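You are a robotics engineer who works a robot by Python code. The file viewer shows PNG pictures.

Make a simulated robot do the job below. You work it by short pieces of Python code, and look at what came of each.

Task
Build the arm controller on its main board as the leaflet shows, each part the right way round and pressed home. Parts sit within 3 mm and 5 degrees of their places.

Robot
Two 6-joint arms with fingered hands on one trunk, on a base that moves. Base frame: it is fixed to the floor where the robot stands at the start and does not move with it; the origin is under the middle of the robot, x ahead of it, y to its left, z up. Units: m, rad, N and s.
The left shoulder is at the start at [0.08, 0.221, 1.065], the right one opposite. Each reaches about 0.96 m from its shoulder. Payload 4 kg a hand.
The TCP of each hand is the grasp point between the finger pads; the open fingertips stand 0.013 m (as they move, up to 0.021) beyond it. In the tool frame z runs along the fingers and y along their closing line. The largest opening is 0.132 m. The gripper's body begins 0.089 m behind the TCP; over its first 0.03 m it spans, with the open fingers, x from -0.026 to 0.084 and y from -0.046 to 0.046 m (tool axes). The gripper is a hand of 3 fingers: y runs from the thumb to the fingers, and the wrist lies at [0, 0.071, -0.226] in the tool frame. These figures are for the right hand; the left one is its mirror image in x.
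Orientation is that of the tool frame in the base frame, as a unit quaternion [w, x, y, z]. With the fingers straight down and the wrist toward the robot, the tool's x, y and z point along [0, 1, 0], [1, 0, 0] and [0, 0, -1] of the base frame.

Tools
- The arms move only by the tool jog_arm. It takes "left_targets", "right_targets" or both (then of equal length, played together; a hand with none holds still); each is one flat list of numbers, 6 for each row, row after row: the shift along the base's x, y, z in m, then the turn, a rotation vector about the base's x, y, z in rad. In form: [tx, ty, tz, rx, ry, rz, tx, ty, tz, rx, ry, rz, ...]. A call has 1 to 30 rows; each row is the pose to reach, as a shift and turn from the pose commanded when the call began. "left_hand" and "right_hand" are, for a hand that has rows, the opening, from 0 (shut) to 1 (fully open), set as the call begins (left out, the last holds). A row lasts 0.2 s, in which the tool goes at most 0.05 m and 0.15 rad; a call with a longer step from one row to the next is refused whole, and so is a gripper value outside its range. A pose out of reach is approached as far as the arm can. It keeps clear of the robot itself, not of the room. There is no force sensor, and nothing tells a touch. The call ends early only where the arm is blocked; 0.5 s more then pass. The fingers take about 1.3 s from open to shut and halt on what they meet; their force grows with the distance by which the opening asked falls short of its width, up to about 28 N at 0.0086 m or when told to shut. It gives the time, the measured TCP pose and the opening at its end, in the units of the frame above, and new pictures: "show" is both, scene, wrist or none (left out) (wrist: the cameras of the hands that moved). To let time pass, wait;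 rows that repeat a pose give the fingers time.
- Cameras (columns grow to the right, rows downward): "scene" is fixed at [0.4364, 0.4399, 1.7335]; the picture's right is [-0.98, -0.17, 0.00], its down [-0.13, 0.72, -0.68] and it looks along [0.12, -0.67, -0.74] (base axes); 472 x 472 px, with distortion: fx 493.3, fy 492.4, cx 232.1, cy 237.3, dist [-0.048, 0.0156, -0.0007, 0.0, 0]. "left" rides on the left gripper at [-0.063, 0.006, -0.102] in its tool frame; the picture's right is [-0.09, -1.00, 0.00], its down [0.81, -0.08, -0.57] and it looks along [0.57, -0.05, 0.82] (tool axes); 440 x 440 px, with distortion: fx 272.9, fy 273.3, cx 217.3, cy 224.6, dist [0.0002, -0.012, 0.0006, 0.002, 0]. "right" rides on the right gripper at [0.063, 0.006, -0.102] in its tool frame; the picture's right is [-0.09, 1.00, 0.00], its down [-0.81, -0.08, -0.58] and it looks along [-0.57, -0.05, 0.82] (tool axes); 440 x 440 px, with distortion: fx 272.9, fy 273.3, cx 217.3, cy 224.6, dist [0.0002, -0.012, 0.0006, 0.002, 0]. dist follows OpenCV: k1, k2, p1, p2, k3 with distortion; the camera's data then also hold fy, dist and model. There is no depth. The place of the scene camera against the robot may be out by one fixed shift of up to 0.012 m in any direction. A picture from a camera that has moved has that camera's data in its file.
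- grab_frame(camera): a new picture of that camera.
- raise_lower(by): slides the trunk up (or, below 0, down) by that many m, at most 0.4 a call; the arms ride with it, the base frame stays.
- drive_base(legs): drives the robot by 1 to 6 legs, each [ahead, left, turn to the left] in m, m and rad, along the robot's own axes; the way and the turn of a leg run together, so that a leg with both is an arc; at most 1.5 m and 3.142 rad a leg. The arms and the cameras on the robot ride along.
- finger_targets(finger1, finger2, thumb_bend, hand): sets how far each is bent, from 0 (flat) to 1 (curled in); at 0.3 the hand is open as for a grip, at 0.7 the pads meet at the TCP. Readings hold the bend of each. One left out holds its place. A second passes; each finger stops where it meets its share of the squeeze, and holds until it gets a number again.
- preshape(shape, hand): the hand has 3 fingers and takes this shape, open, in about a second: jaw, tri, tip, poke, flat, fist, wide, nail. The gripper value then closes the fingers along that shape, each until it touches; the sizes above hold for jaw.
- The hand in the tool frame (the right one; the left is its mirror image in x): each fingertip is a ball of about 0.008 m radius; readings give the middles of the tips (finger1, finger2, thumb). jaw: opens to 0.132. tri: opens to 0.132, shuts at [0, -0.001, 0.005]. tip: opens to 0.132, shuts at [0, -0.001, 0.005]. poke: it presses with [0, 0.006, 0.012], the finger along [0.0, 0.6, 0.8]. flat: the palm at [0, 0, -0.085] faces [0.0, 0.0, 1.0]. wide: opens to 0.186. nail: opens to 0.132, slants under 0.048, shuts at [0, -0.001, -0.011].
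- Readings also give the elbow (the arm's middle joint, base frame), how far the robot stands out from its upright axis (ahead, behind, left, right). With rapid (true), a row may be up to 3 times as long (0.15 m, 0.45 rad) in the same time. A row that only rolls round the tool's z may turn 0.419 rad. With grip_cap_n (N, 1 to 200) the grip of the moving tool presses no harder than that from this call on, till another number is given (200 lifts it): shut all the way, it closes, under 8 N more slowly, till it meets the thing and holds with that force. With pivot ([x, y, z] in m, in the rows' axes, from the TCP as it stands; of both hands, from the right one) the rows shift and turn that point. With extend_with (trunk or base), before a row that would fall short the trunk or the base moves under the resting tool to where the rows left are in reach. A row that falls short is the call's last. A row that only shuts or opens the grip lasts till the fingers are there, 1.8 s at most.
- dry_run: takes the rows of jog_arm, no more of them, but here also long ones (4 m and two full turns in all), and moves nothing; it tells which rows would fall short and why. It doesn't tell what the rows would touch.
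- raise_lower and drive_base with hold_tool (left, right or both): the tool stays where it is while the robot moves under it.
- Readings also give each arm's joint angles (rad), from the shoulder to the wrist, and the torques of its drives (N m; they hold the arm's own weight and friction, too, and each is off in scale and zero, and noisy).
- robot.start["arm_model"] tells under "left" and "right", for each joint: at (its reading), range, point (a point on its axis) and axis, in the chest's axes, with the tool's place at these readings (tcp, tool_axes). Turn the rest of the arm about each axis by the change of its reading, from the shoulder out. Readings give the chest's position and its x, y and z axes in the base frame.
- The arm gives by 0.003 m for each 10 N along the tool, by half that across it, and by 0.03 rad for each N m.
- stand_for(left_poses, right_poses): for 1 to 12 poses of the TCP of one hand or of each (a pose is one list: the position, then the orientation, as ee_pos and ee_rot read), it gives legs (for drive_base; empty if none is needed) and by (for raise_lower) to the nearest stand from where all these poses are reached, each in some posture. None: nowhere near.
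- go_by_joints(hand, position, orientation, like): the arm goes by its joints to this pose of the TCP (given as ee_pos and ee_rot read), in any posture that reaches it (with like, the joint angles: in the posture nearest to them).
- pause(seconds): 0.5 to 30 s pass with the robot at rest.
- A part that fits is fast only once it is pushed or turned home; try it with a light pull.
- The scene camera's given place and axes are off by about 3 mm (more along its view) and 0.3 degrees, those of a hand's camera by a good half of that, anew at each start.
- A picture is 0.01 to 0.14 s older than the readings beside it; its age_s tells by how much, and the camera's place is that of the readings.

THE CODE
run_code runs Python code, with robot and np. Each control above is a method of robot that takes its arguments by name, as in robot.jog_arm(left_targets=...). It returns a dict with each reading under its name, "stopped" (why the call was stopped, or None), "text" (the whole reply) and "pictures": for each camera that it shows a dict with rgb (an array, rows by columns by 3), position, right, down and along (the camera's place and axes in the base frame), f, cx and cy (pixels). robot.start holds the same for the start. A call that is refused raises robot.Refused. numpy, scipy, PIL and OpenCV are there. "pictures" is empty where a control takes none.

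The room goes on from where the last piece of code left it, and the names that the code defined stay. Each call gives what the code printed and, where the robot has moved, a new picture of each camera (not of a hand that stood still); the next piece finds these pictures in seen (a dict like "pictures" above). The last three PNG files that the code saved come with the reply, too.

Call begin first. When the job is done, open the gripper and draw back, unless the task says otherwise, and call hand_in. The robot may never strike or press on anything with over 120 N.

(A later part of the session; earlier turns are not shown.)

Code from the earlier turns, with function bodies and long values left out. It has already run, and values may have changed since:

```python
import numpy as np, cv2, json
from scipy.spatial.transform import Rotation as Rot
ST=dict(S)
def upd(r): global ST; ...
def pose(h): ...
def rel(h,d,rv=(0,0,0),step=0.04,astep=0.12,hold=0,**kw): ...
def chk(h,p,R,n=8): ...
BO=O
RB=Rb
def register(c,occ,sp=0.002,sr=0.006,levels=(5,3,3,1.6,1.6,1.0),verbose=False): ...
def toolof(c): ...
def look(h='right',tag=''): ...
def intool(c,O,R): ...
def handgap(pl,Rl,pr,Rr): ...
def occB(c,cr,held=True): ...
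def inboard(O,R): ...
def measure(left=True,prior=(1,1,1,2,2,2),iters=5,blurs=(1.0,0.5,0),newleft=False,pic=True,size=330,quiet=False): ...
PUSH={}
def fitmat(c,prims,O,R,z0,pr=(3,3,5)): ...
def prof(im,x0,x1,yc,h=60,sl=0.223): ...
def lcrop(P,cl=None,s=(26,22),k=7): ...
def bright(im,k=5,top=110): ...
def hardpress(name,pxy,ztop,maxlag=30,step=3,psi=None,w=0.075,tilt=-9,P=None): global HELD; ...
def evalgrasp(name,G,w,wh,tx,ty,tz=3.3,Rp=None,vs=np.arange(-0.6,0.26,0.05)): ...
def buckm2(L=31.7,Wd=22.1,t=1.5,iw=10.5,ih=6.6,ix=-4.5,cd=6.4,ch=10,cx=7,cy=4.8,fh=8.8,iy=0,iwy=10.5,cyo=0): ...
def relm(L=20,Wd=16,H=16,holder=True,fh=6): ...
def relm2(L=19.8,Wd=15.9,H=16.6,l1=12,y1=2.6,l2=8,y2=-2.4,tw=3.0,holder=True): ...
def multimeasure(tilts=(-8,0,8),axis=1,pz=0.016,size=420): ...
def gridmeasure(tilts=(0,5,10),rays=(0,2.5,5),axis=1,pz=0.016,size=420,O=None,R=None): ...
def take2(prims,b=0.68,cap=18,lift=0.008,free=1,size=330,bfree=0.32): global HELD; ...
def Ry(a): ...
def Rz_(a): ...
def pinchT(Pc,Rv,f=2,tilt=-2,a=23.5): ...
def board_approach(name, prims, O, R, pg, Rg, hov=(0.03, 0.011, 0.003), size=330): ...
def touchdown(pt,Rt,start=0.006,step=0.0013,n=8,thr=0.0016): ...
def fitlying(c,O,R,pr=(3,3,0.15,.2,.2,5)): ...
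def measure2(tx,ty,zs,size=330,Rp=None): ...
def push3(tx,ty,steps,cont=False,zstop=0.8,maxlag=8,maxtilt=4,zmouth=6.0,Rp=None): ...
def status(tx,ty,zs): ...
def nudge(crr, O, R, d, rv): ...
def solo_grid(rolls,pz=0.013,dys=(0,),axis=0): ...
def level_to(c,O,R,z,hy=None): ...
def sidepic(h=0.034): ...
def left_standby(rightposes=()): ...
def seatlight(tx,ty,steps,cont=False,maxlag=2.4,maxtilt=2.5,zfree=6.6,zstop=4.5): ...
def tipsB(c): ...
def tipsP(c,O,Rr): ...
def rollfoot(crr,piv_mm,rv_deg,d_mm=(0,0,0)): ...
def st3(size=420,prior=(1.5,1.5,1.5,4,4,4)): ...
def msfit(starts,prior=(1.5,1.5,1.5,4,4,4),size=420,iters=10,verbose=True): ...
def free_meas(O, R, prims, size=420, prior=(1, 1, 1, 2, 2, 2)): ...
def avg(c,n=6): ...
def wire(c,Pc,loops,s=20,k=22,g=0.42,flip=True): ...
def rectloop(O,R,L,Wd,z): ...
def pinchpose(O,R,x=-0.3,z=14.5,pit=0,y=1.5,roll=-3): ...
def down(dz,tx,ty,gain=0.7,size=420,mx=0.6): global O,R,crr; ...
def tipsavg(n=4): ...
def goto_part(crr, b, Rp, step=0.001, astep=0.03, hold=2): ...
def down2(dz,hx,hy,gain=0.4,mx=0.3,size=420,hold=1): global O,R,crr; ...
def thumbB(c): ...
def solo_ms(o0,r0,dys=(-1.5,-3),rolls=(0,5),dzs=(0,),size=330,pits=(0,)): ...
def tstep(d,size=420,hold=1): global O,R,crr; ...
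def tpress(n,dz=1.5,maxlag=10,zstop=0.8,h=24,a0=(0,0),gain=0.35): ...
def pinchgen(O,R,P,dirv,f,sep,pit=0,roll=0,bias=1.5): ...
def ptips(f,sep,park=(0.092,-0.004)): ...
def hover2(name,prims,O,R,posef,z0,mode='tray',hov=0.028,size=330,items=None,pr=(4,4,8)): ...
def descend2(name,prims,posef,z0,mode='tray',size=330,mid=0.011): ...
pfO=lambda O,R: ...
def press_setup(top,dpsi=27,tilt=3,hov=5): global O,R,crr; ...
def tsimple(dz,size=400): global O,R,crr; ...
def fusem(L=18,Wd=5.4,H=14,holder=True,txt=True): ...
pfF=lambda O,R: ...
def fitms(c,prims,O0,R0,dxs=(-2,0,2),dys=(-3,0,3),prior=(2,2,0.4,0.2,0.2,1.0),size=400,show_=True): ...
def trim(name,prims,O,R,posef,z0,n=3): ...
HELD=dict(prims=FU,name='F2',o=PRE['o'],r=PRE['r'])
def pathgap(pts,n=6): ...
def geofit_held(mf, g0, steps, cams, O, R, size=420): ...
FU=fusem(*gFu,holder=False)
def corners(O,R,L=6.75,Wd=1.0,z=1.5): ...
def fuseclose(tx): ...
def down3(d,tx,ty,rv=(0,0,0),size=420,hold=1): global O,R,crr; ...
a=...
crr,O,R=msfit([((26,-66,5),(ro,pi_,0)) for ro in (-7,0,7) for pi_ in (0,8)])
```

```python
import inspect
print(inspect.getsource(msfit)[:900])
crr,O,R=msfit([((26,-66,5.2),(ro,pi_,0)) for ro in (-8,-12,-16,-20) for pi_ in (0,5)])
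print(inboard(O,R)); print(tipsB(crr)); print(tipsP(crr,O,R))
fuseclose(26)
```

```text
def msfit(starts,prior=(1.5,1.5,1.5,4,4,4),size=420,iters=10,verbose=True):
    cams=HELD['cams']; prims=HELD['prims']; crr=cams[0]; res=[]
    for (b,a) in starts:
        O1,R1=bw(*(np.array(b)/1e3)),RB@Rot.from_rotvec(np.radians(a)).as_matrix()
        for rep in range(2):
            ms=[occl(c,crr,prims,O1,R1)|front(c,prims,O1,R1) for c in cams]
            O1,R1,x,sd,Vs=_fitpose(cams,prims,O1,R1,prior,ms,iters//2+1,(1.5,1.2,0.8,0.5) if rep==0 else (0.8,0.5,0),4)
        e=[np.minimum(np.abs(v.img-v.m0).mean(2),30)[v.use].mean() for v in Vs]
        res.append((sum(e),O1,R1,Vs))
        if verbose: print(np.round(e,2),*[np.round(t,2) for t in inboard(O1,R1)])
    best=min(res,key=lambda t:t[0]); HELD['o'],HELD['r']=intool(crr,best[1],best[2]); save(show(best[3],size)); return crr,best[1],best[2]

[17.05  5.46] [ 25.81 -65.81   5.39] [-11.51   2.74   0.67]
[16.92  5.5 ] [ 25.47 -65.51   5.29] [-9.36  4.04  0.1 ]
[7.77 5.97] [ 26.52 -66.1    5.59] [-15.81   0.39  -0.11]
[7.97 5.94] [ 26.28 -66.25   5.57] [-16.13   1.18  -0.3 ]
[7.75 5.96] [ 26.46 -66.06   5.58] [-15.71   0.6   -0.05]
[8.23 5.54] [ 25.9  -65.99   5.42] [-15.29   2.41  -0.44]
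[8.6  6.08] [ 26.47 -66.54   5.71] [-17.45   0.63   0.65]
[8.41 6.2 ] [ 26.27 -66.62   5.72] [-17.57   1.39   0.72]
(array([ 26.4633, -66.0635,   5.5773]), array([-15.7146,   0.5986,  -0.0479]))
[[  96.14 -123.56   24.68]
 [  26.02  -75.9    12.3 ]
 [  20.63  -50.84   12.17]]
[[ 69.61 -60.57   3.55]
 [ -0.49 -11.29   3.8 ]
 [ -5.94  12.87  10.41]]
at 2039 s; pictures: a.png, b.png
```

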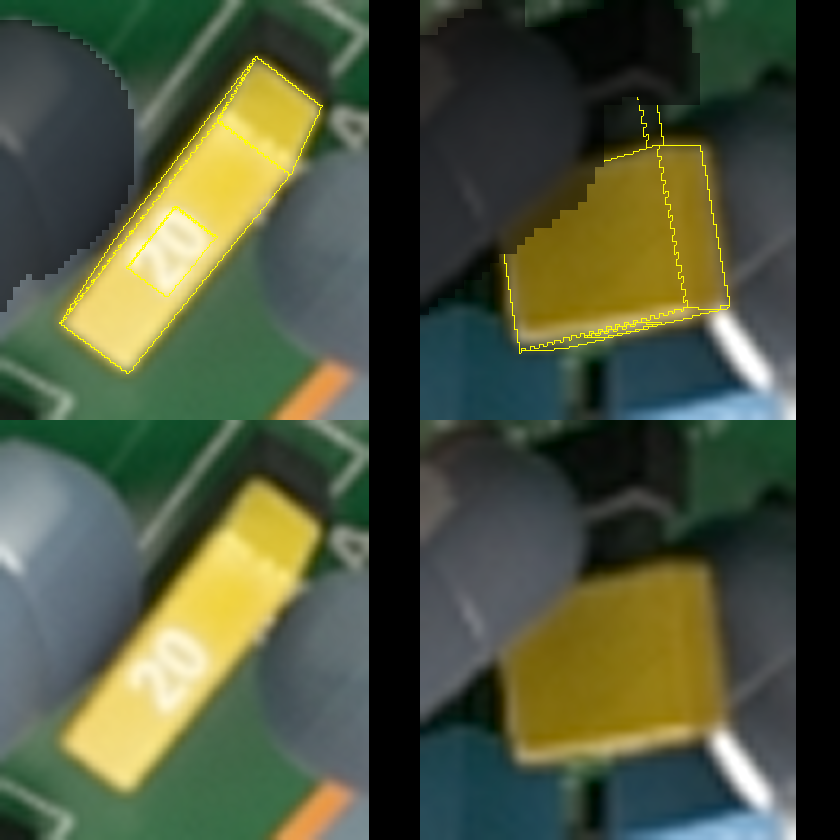

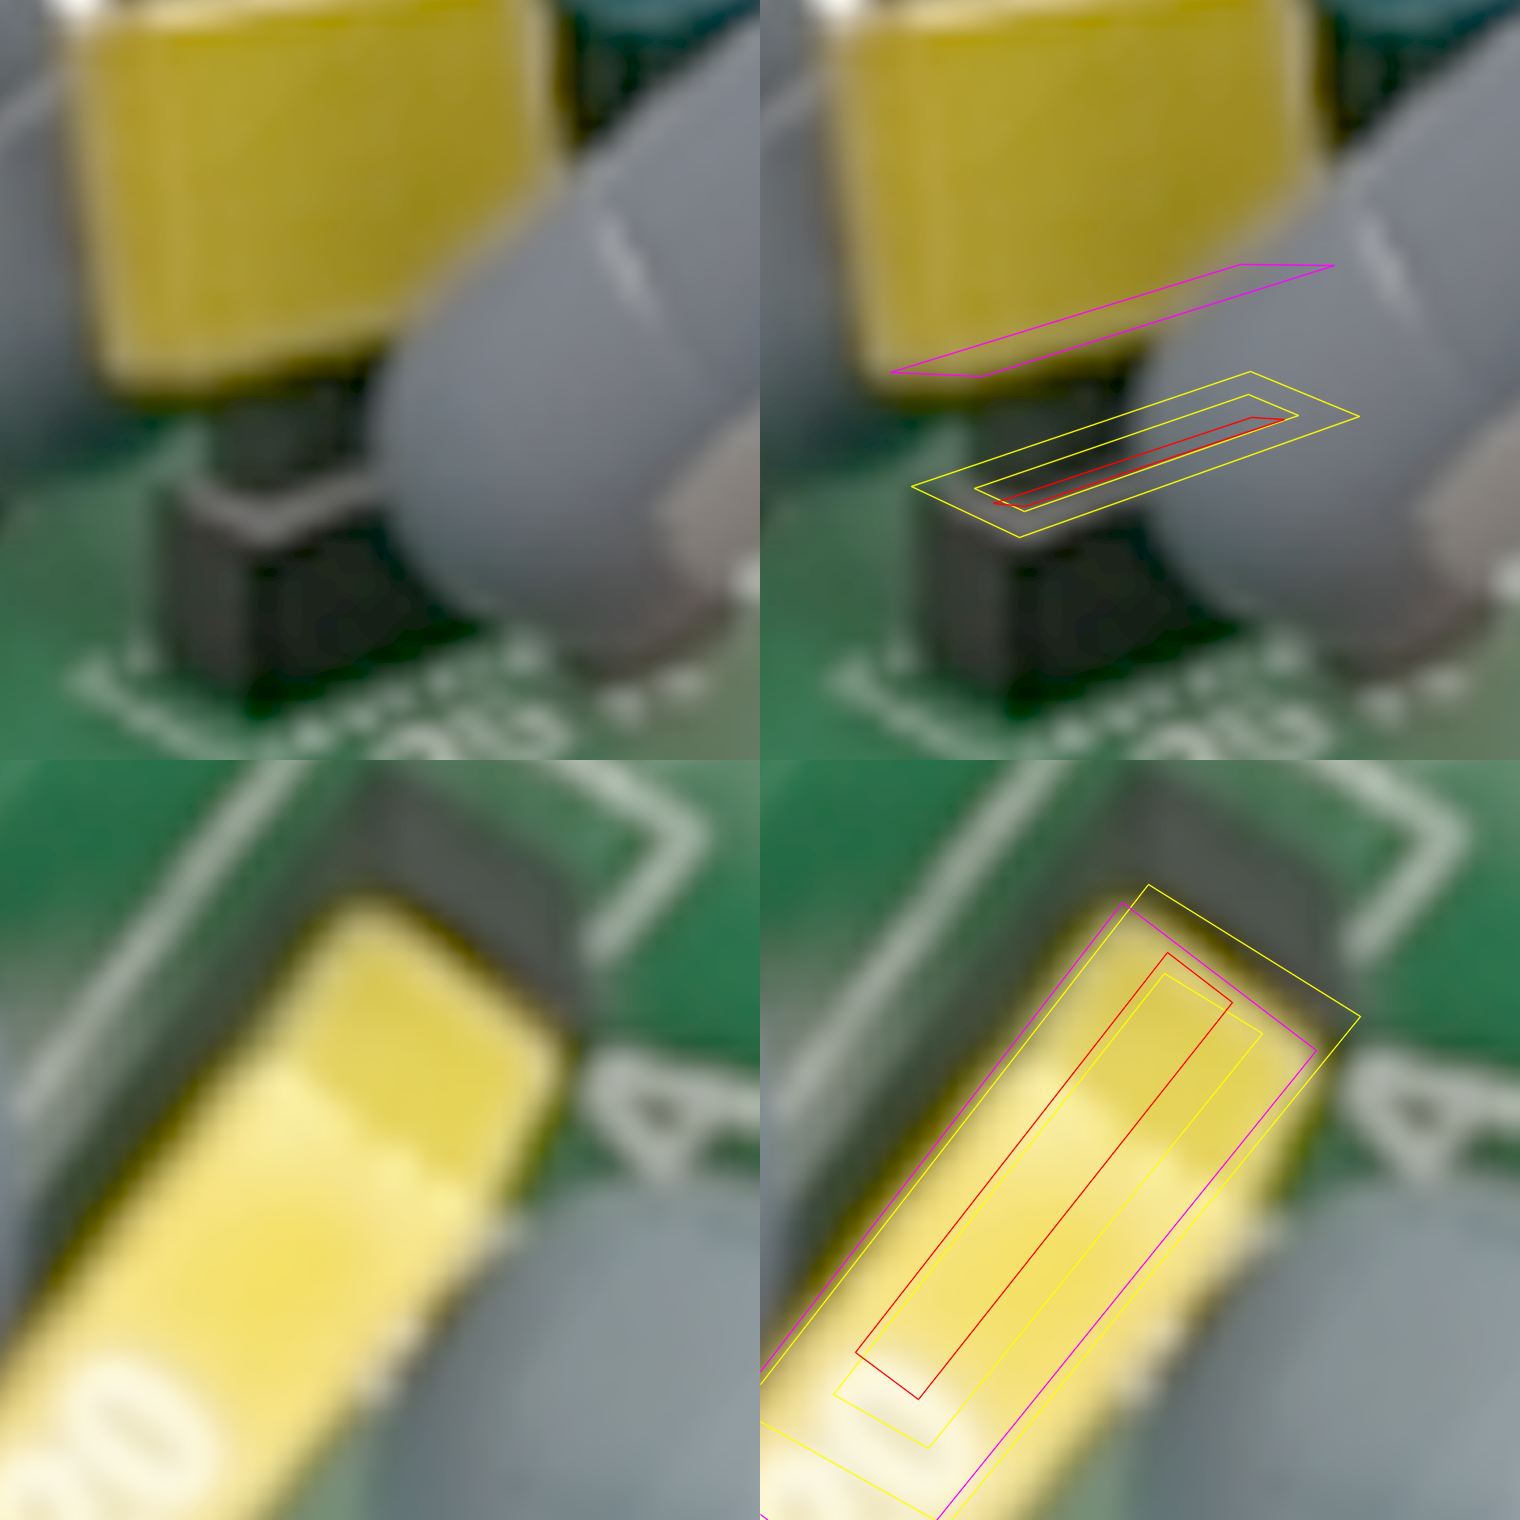

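```python
p,Rr=toolof(crr); print(np.round(RB.T@Rr,3), RB.T@(p-BO)*1000)
def fstep(d,tx,starts=None,size=420,hold=1,rv=(0,0,0),step=0.002):
    # move the hand; the fuse is NOT held: refit it in its slot
    global crr,O,R
    r=None
    if np.abs(d).max()>0 or np.abs(rv).max()>0:
        r=rel('right',RB@np.array(d)*1e-3,RB@np.radians(rv),step=step,hold=hold); PUSH['cmd']+=d[2]
    cr=look('right'); HELD['o'],HELD['r']=intool(cr,O,R); crr,n1=register(cr,occB(cr,cr),levels=(5,3,3,1.6,1.6)); b,a=inboard(O,R)
    HELD['o'],HELD['r']=intool(crr,O,R); measure(True,iters=1,blurs=(0.7,),quiet=True,pic=False)
    st=starts or [(b,a)]+[((tx,-66,b[2]-dz),(ro,0,0)) for ro,dz in ((0,0),(-5,0),(5,0),(-10,0),(0,2.5))]
    crr,O,R=msfit(st,verbose=False,size=size,iters=8)
    b,a=inboard(O,R); tc=RB.T@(toolof(crr)[0]-BO)*1000; PUSH['lag']=tc[2]-PUSH['cmd']
    print('part',np.round(b,2),np.round(a,1),'tcp',np.round(tc,1),'lag %.1f'%PUSH['lag'],'tipsB',np.round(tipsB(crr)[1:],1).tolist(),'tipsP',np.round(tipsP(crr,O,R)[1:],1).tolist(),ST['right_joint torques'][1:4:2],(r or {}).get('stopped') or '')
    return b,a
PUSH['cmd']=(RB.T@(p-BO)*1000)[2]
b,a=fstep([1.0,-1.2,6],26)
```

```text
[[ 0.768  0.64   0.021]
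 [ 0.64  -0.768 -0.005]
 [ 0.013  0.017 -1.   ]] [ 27.6261 -60.1277  17.4606]
part [ 25.47 -66.12   5.48] [-7.5 10.2  1.5] tcp [ 29.2 -61.   23.7] lag 0.3 tipsB [[27.6, -76.7, 18.6], [22.2, -51.7, 18.5]] tipsP [[-0.4, -12.2, 11.7], [-5.3, 12.8, 14.0]] [11.84, 5.98]
at 2040 s; pictures: scene, right, a.png
```

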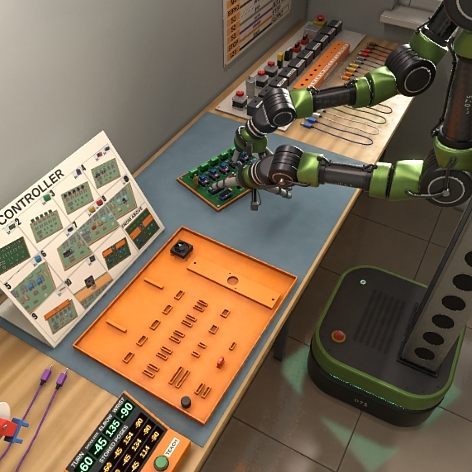

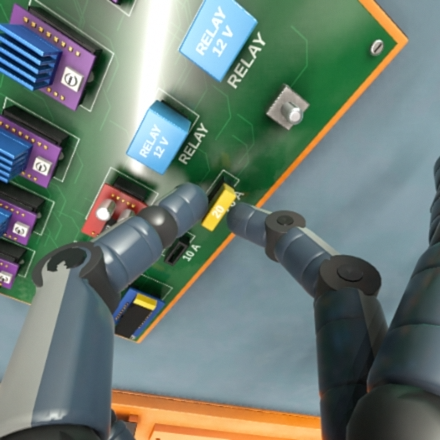

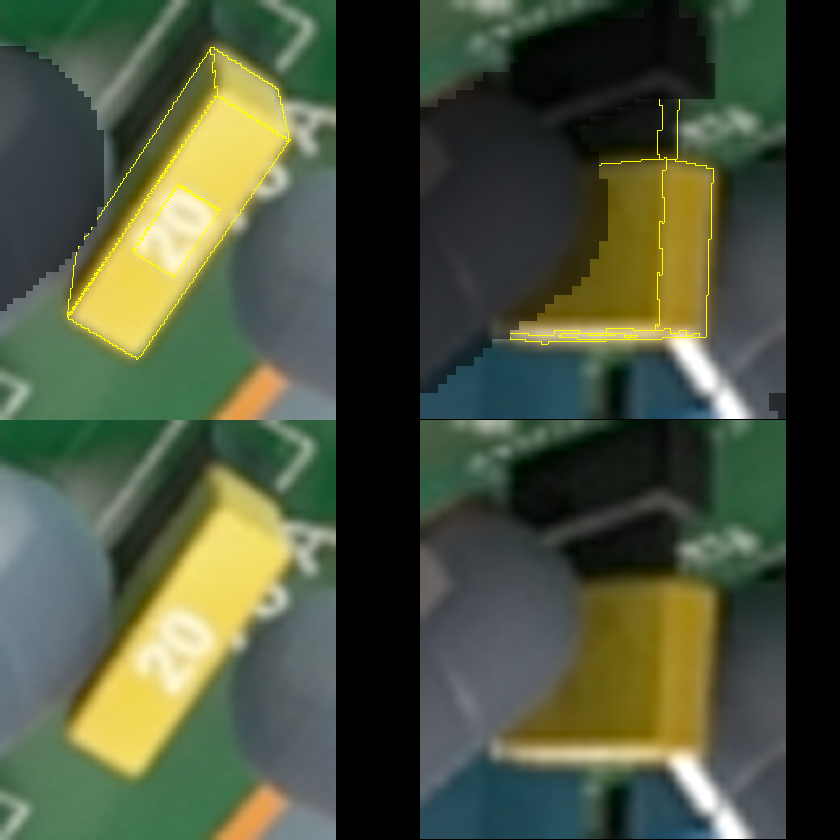

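```python
b,a=fstep([2.0,-1.0,6],26,starts=[((25.5,-66,5.5),(ro,pi_,0)) for ro in (-6,-2,3) for pi_ in (10,0)])
```

```text
part [ 25.33 -65.63   5.77] [ 0.1 18.3  3.4] tcp [ 31.5 -62.2  29.9] lag 0.4 tipsB [[29.8, -77.9, 24.7], [24.4, -52.9, 24.6]] tipsP [[-2.4, -12.4, 19.3], [-6.0, 13.0, 17.7]] [11.87, 5.55]
at 2041 s; pictures: scene, right, a.png
```

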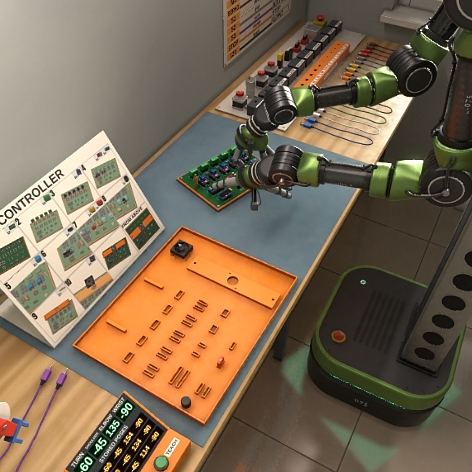

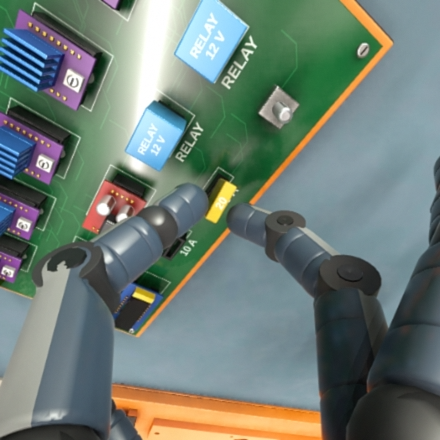

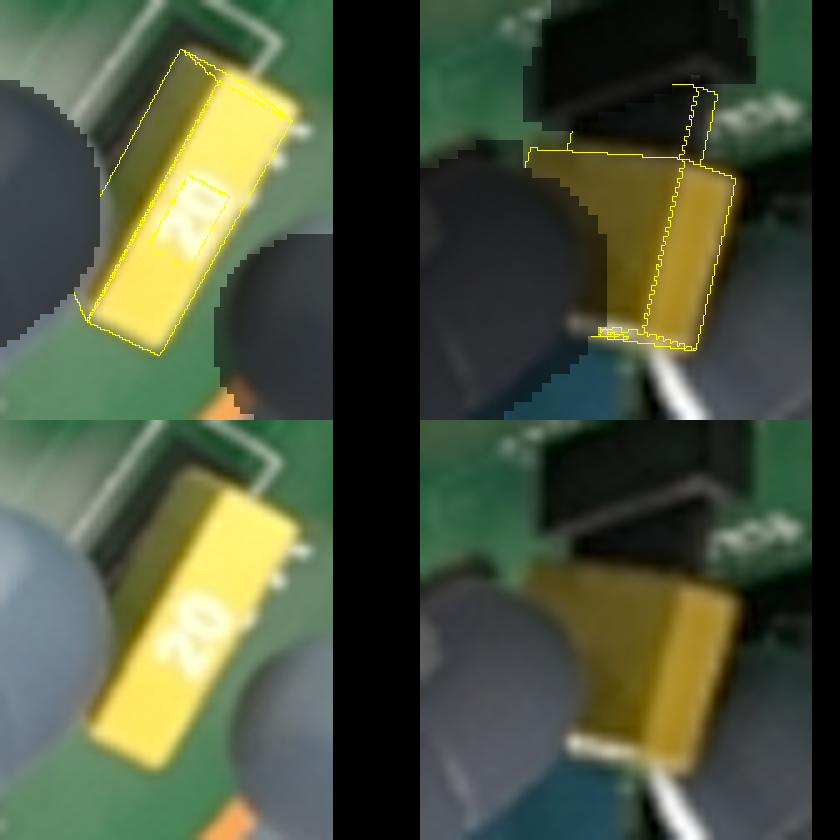

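```python
upd(robot.pause(seconds=1.0))
b,a=fstep([0,0,0],26,starts=[((25.5,-66,5.6),(0,pi_,0)) for pi_ in (18,24)])
fuseclose(26)
```

```text
part [ 25.37 -64.92   5.73] [ 2.3 23.1  2.1] tcp [ 31.1 -62.3  29.9] lag 0.5 tipsB [[29.4, -78.0, 24.8], [24.1, -53.0, 24.7]] tipsP [[-4.3, -12.3, 19.5], [-8.1, 12.8, 16.5]] [11.45, 6.1]
at 2042 s; pictures: scene, a.png, b.png
```

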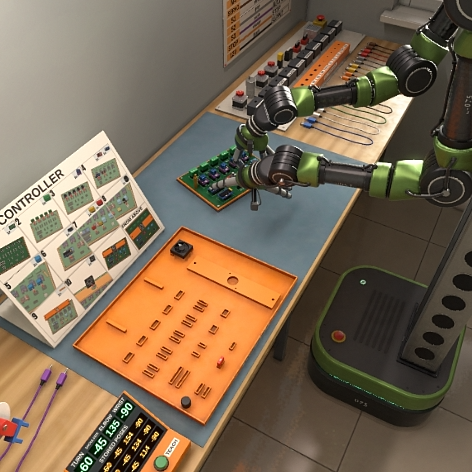

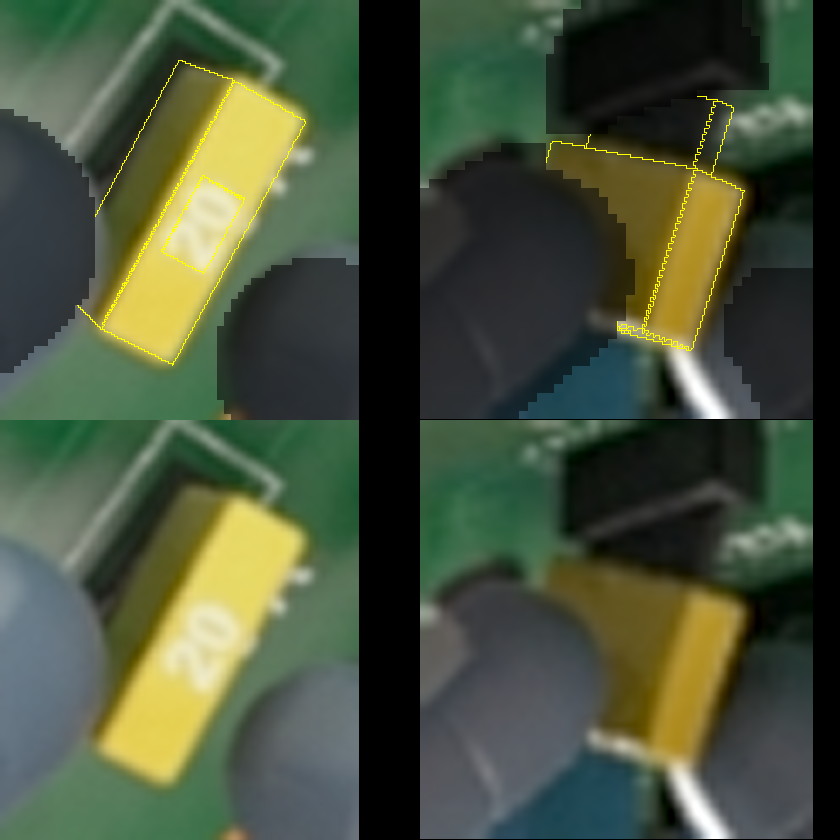

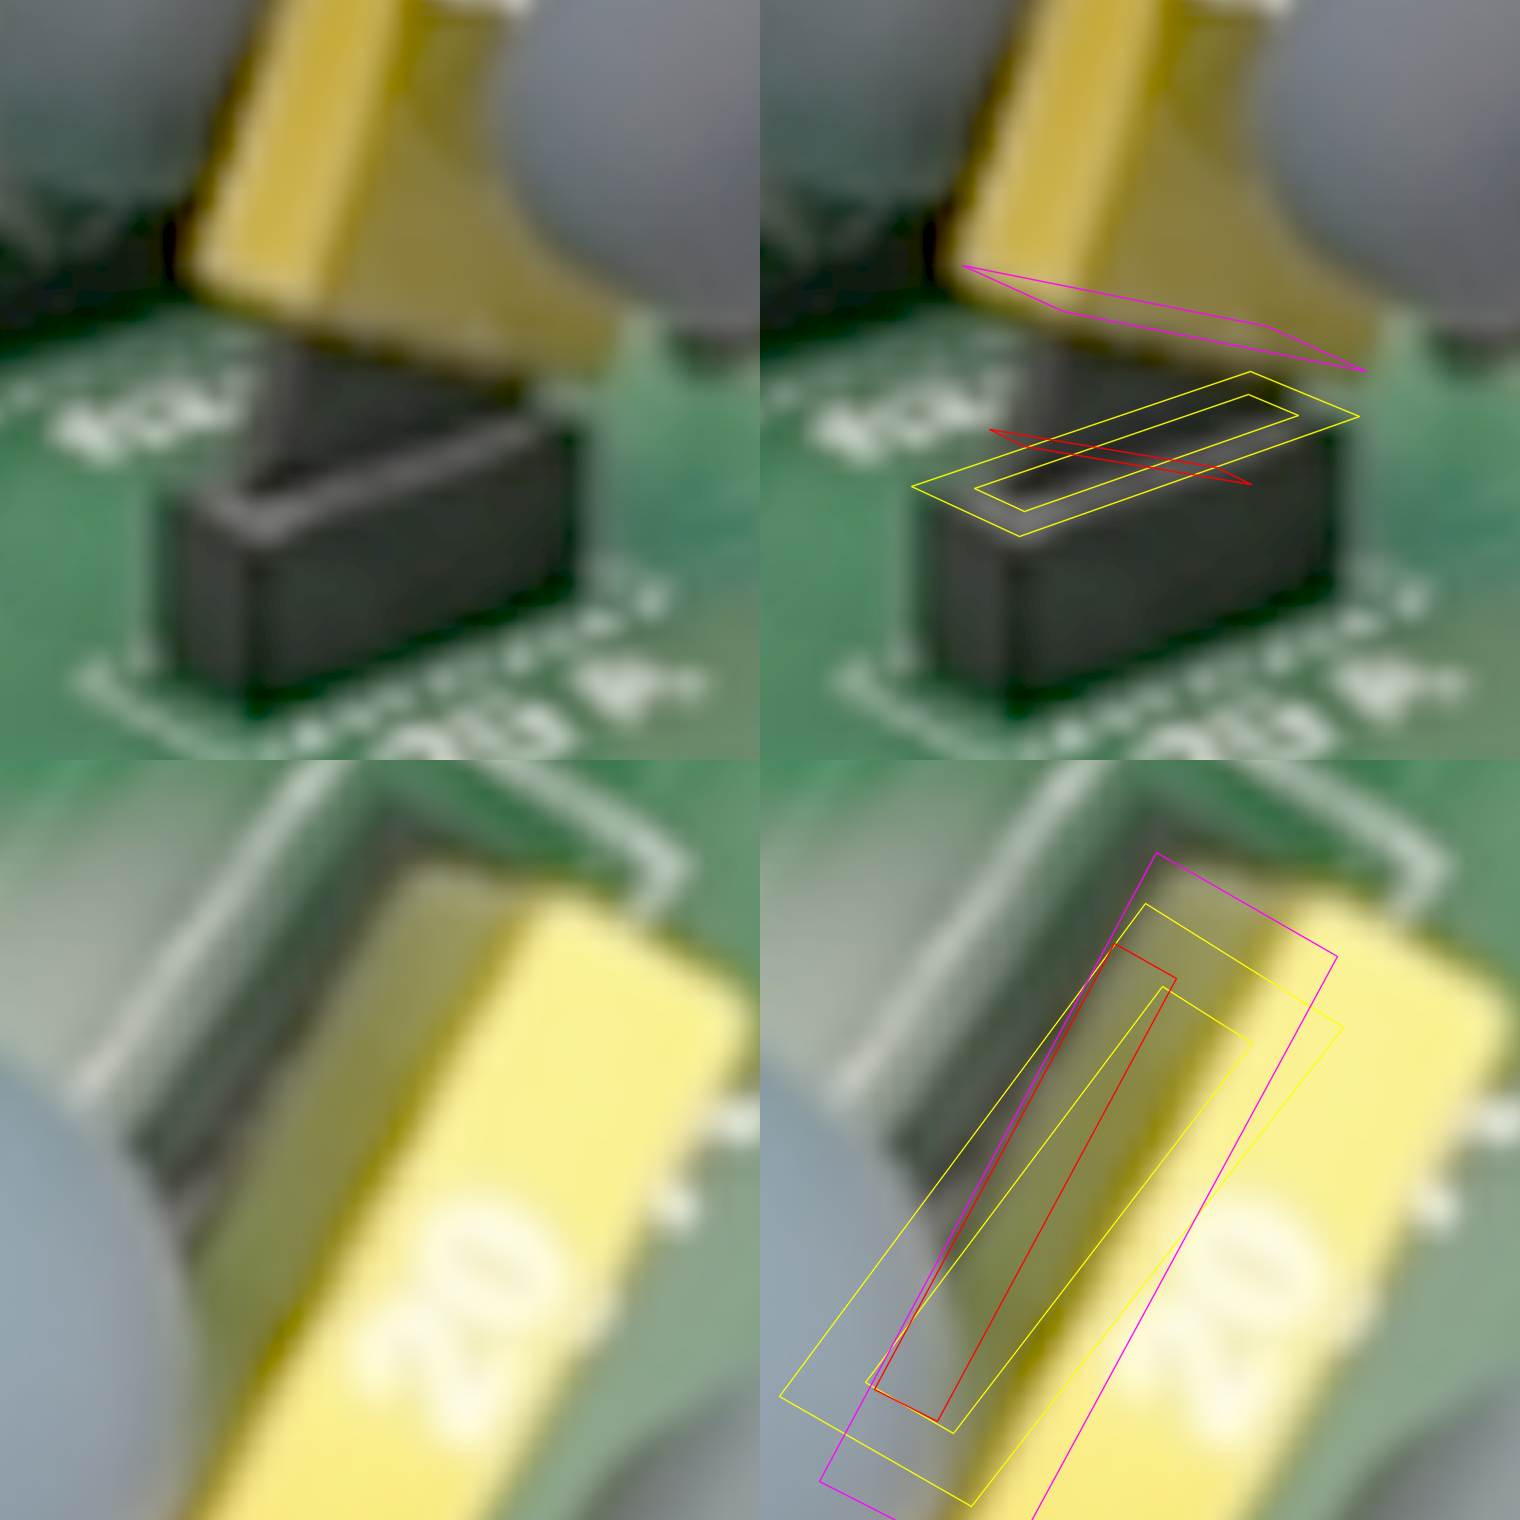

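```python
r=rel('right',RB@np.array([5.0,0.3,-2.0])*1e-3,step=0.006,hold=0)
r=upd(robot.finger_targets(hand='right',finger2=0.703,thumb_bend=0.703)); print(r['right_fingertips'],r['right_bend'])
PUSH['cmd']-=2
b,a=fstep([0,0,0],26,starts=[((25.4,-65.5,5.7),(0,pi_,0)) for pi_ in (20,26,32)])
```

```text
[[0.0121, 0.0927, -0.0055], [-0.0127, 0.0075, 0.0055], [-0.0005, -0.0092, 0.0028]] [0.11, 0.7, 0.69]
part [ 25.5  -65.16   5.73] [ 4.  22.2  3. ] tcp [ 36.1 -61.4  27.7] lag 0.2 tipsB [[31.3, -75.3, 22.1], [29.9, -54.6, 24.7]] tipsP [[-1.5, -9.0, 17.9], [-2.4, 11.8, 18.6]] [12.39, 5.86]
at 2044 s; pictures: scene, right, a.png
```

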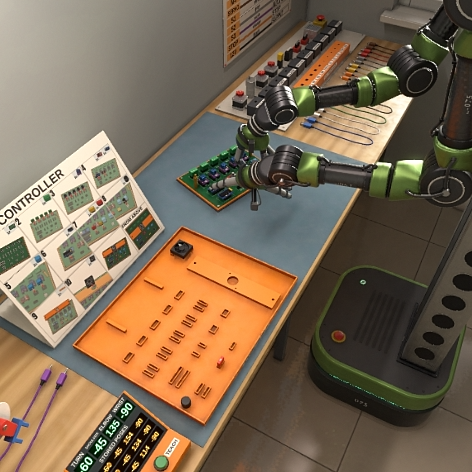

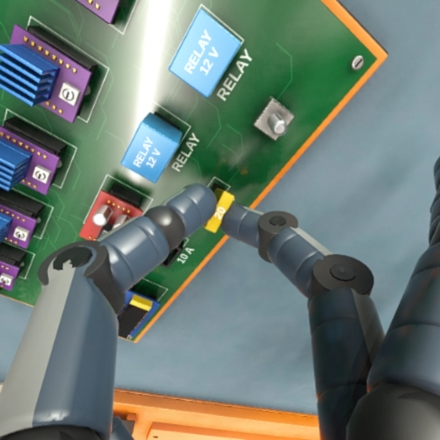

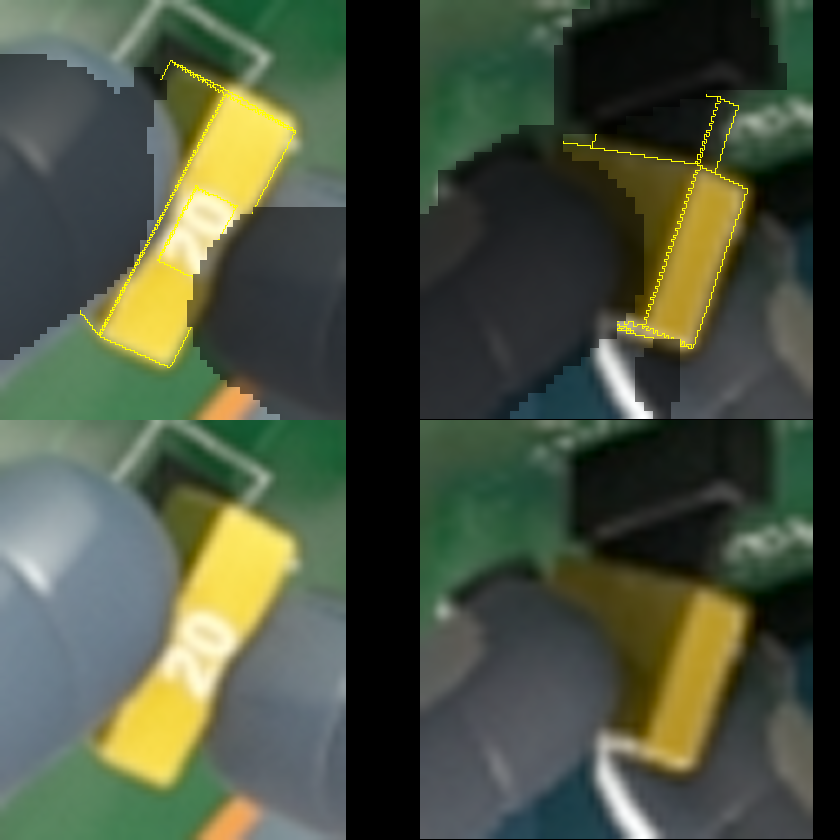

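```python
p,Rr=pose('right')
for ang in (0,-6,-12,-18,-22):
    Q=Rot.from_rotvec(RB[:,1]*np.radians(ang)).as_matrix(); pn=O+Q@(p-O)
    print(ang,handgap(*pose('left'),pn,Q@Rr),chk('right',pn,Q@Rr)[0])
```

```text
0 66.2 0.28
-6 54.6 0.28
-12 42.7 0.28
-18 31.1 0.28
-22 23.4 0.28
at 2044 s; pictures: none, as the robot has not moved
```

```python
Rp=Rot.from_rotvec(np.radians([1,10,0.5])).as_matrix()
r=goto_part(crr,(25.8,-65.8,5.5),Rp); print(r['stopped'])
crr,O,R=measure(True,iters=1,blurs=(0.7,),quiet=True,pic=False)
PUSH['cmd']=(RB.T@(toolof(crr)[0]-BO)*1000)[2]
b,a=fstep([0,0,0],26,starts=[((25.8,-65.8,5.5),(ro,pi_,0)) for pi_ in (6,11,16) for ro in (0,4)])
```

```text
None
part [ 25.8  -64.9    5.88] [ 1.8 10.4  1.8] tcp [ 31.5 -60.8  29.8] lag -0.0 tipsB [[27.6, -73.6, 23.3], [27.2, -54.1, 23.3]] tipsP [[-1.7, -8.2, 17.7], [-1.4, 11.4, 17.0]] [13.42, 5.93]
at 2046 s; pictures: scene, right, a.png
```

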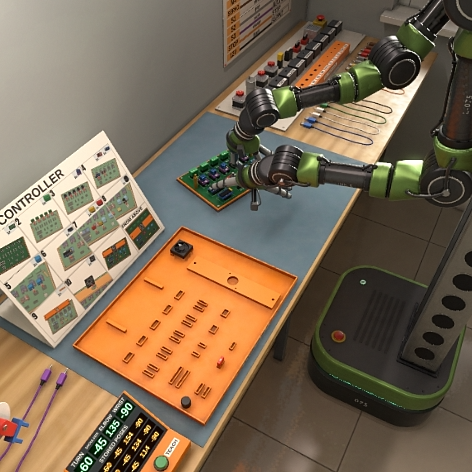

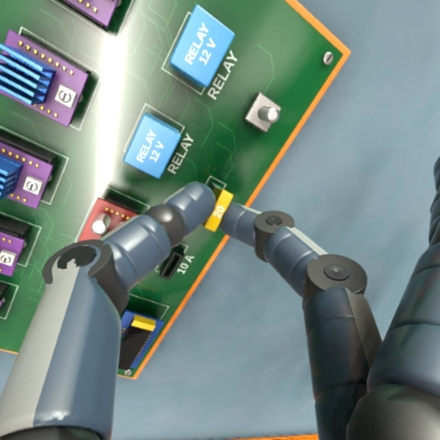

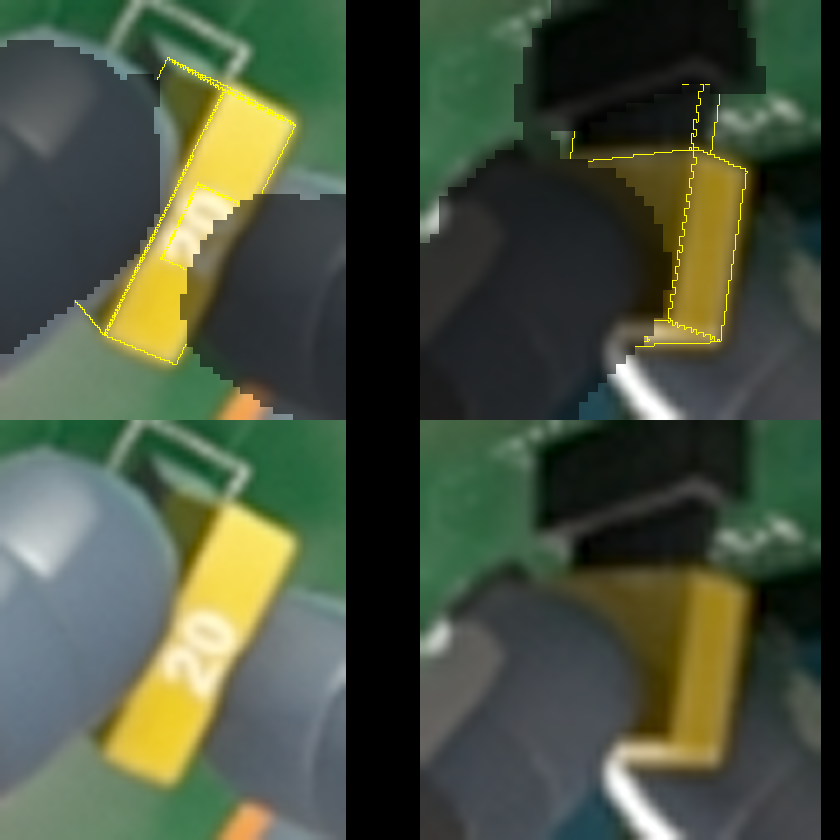

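```python
b,a=fstep([-2.0,-0.5,-0.6],26,starts=[((25.8,-65.8,5.5),(ro,pi_,0)) for pi_ in (0,5,10) for ro in (0,4)],step=0.001)
fuseclose(26)
```

```text
part [ 25.42 -65.6    5.88] [3.3 7.1 1.2] tcp [ 30.2 -62.   29.6] lag 0.3 tipsB [[26.3, -74.8, 23.1], [25.9, -55.2, 23.0]] tipsP [[-1.5, -8.2, 17.7], [-1.4, 11.3, 16.4]] [13.54, 5.28]
at 2047 s; pictures: scene, a.png, b.png
```

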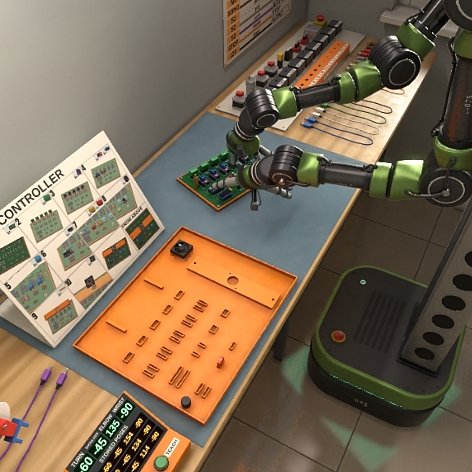

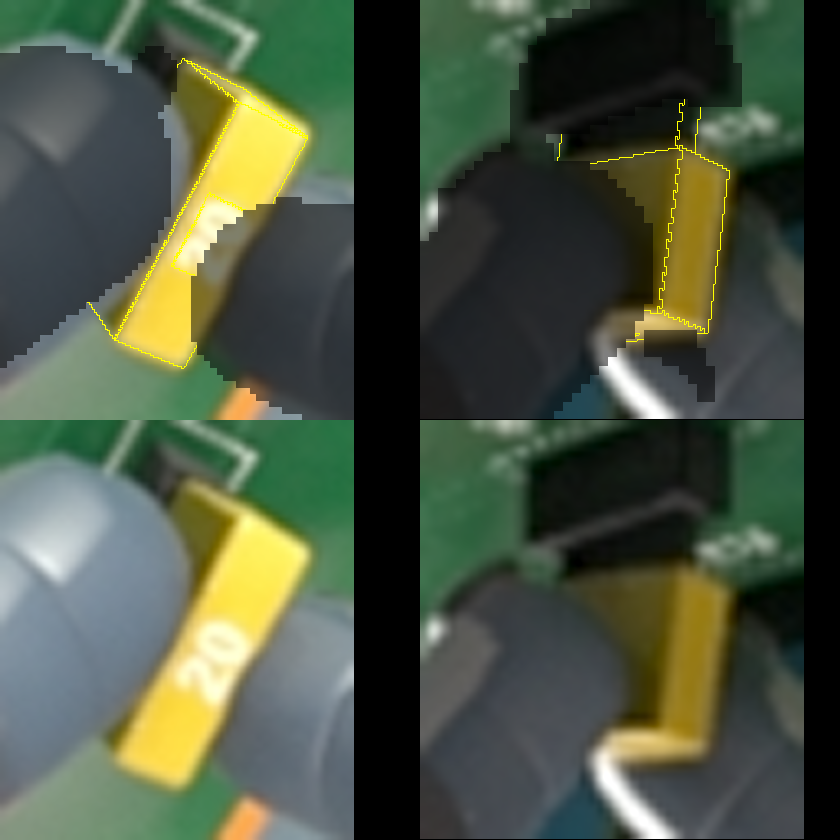

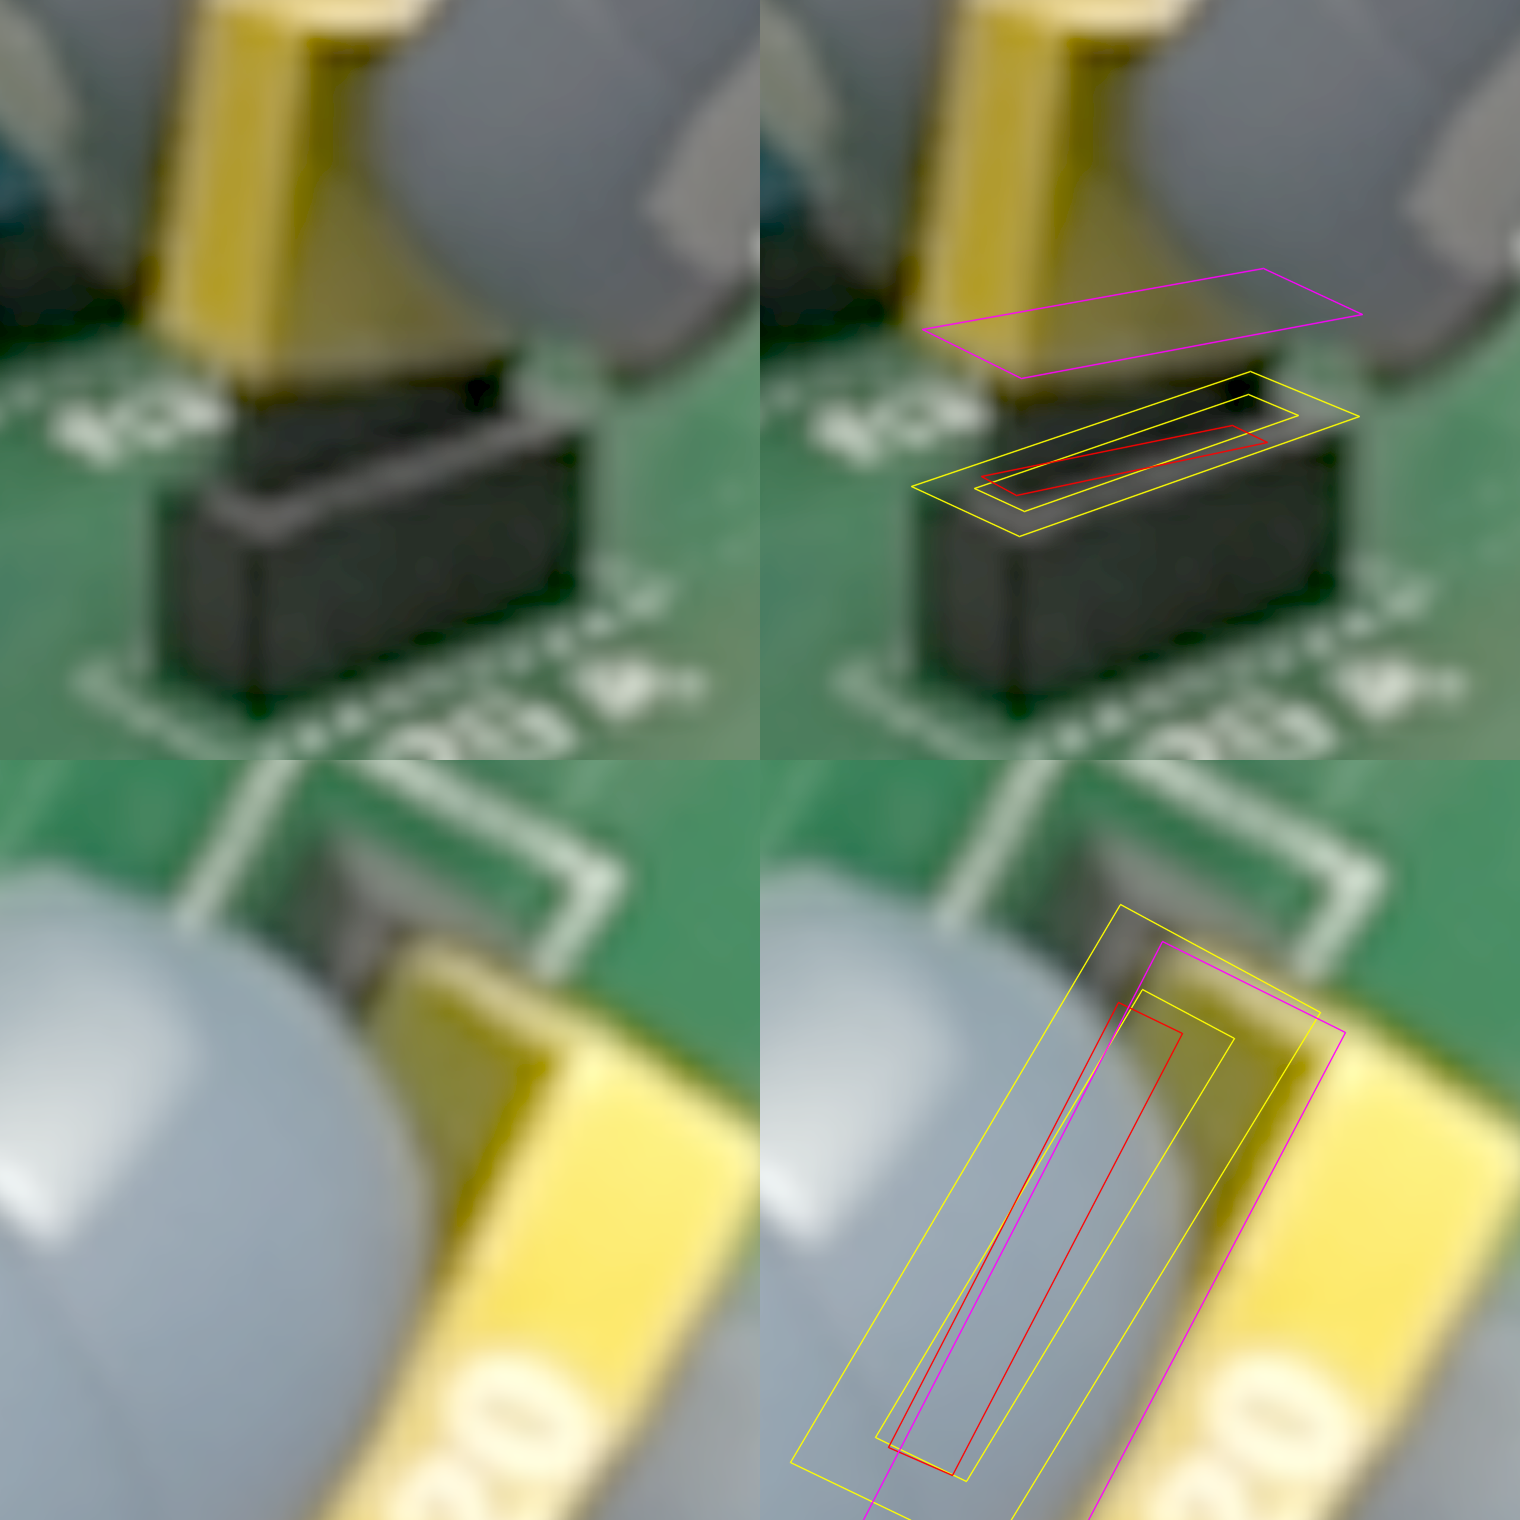

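```python
b,a=fstep([-2.0,0.7,-0.8],26,starts=[((25.6,-65.8,5.5),(ro,pi_,0)) for pi_ in (-2,2,6) for ro in (0,3)],step=0.001)
```

```text
part [ 25.66 -65.77   5.97] [ 0.7 -1.2  2.1] tcp [ 27.6 -61.2  28.5] lag 0.1 tipsB [[23.7, -74.0, 22.0], [23.3, -54.4, 21.9]] tipsP [[-1.9, -8.0, 16.2], [-1.6, 11.6, 15.9]] [13.73, 5.31]
at 2048 s; pictures: scene, a.png
```

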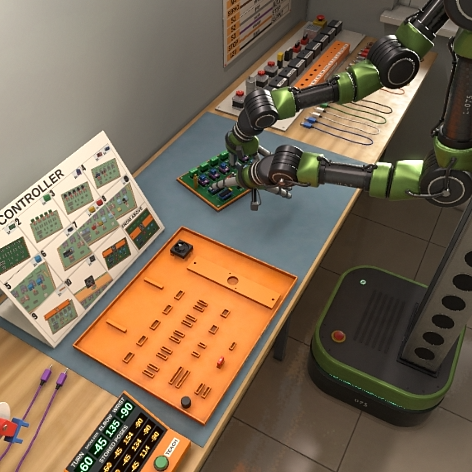

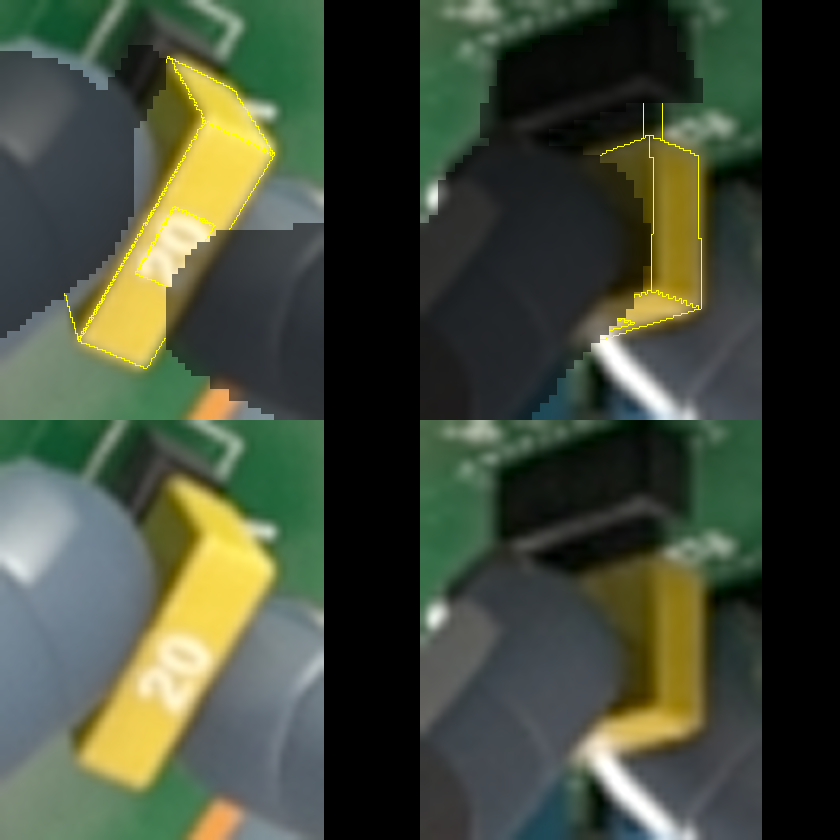

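```python
r=upd(robot.finger_targets(hand='right',finger2=0.684,thumb_bend=0.684)); print(r['right_fingertips'],r['right_bend'])
r=rel('right',RB@np.array([2.2,-0.2,9.3])*1e-3,step=0.02,hold=0); PUSH['cmd']+=9.3
r=upd(robot.finger_targets(hand='right',finger2=0.712,thumb_bend=0.712)); print(r['right_fingertips'],r['right_bend'])
b,a=fstep([0,0,0],26,starts=[((25.8,-65.8,5.8),(ro,pi_,0)) for pi_ in (-18,-9,0,9,18) for ro in (0,)])
```

```text
[[0.0121, 0.0927, -0.0055], [-0.0125, 0.011, 0.0052], [0.0, -0.0129, 0.0044]] [0.11, 0.68, 0.68]
[[0.0121, 0.0927, -0.0055], [-0.0121, 0.0029, 0.0033], [0.0, -0.0072, 0.0035]] [0.11, 0.72, 0.72]
part [ 25.35 -65.22   5.7 ] [ 0.7 15.6 -1. ] tcp [ 29.6 -61.9  37.8] lag 0.1 tipsB [[22.6, -71.9, 33.5], [26.1, -56.5, 33.0]] tipsP [[-10.0, -6.4, 26.1], [-6.7, 9.0, 26.4]] [12.41, 5.2]
at 2051 s; pictures: scene, right, a.png
```

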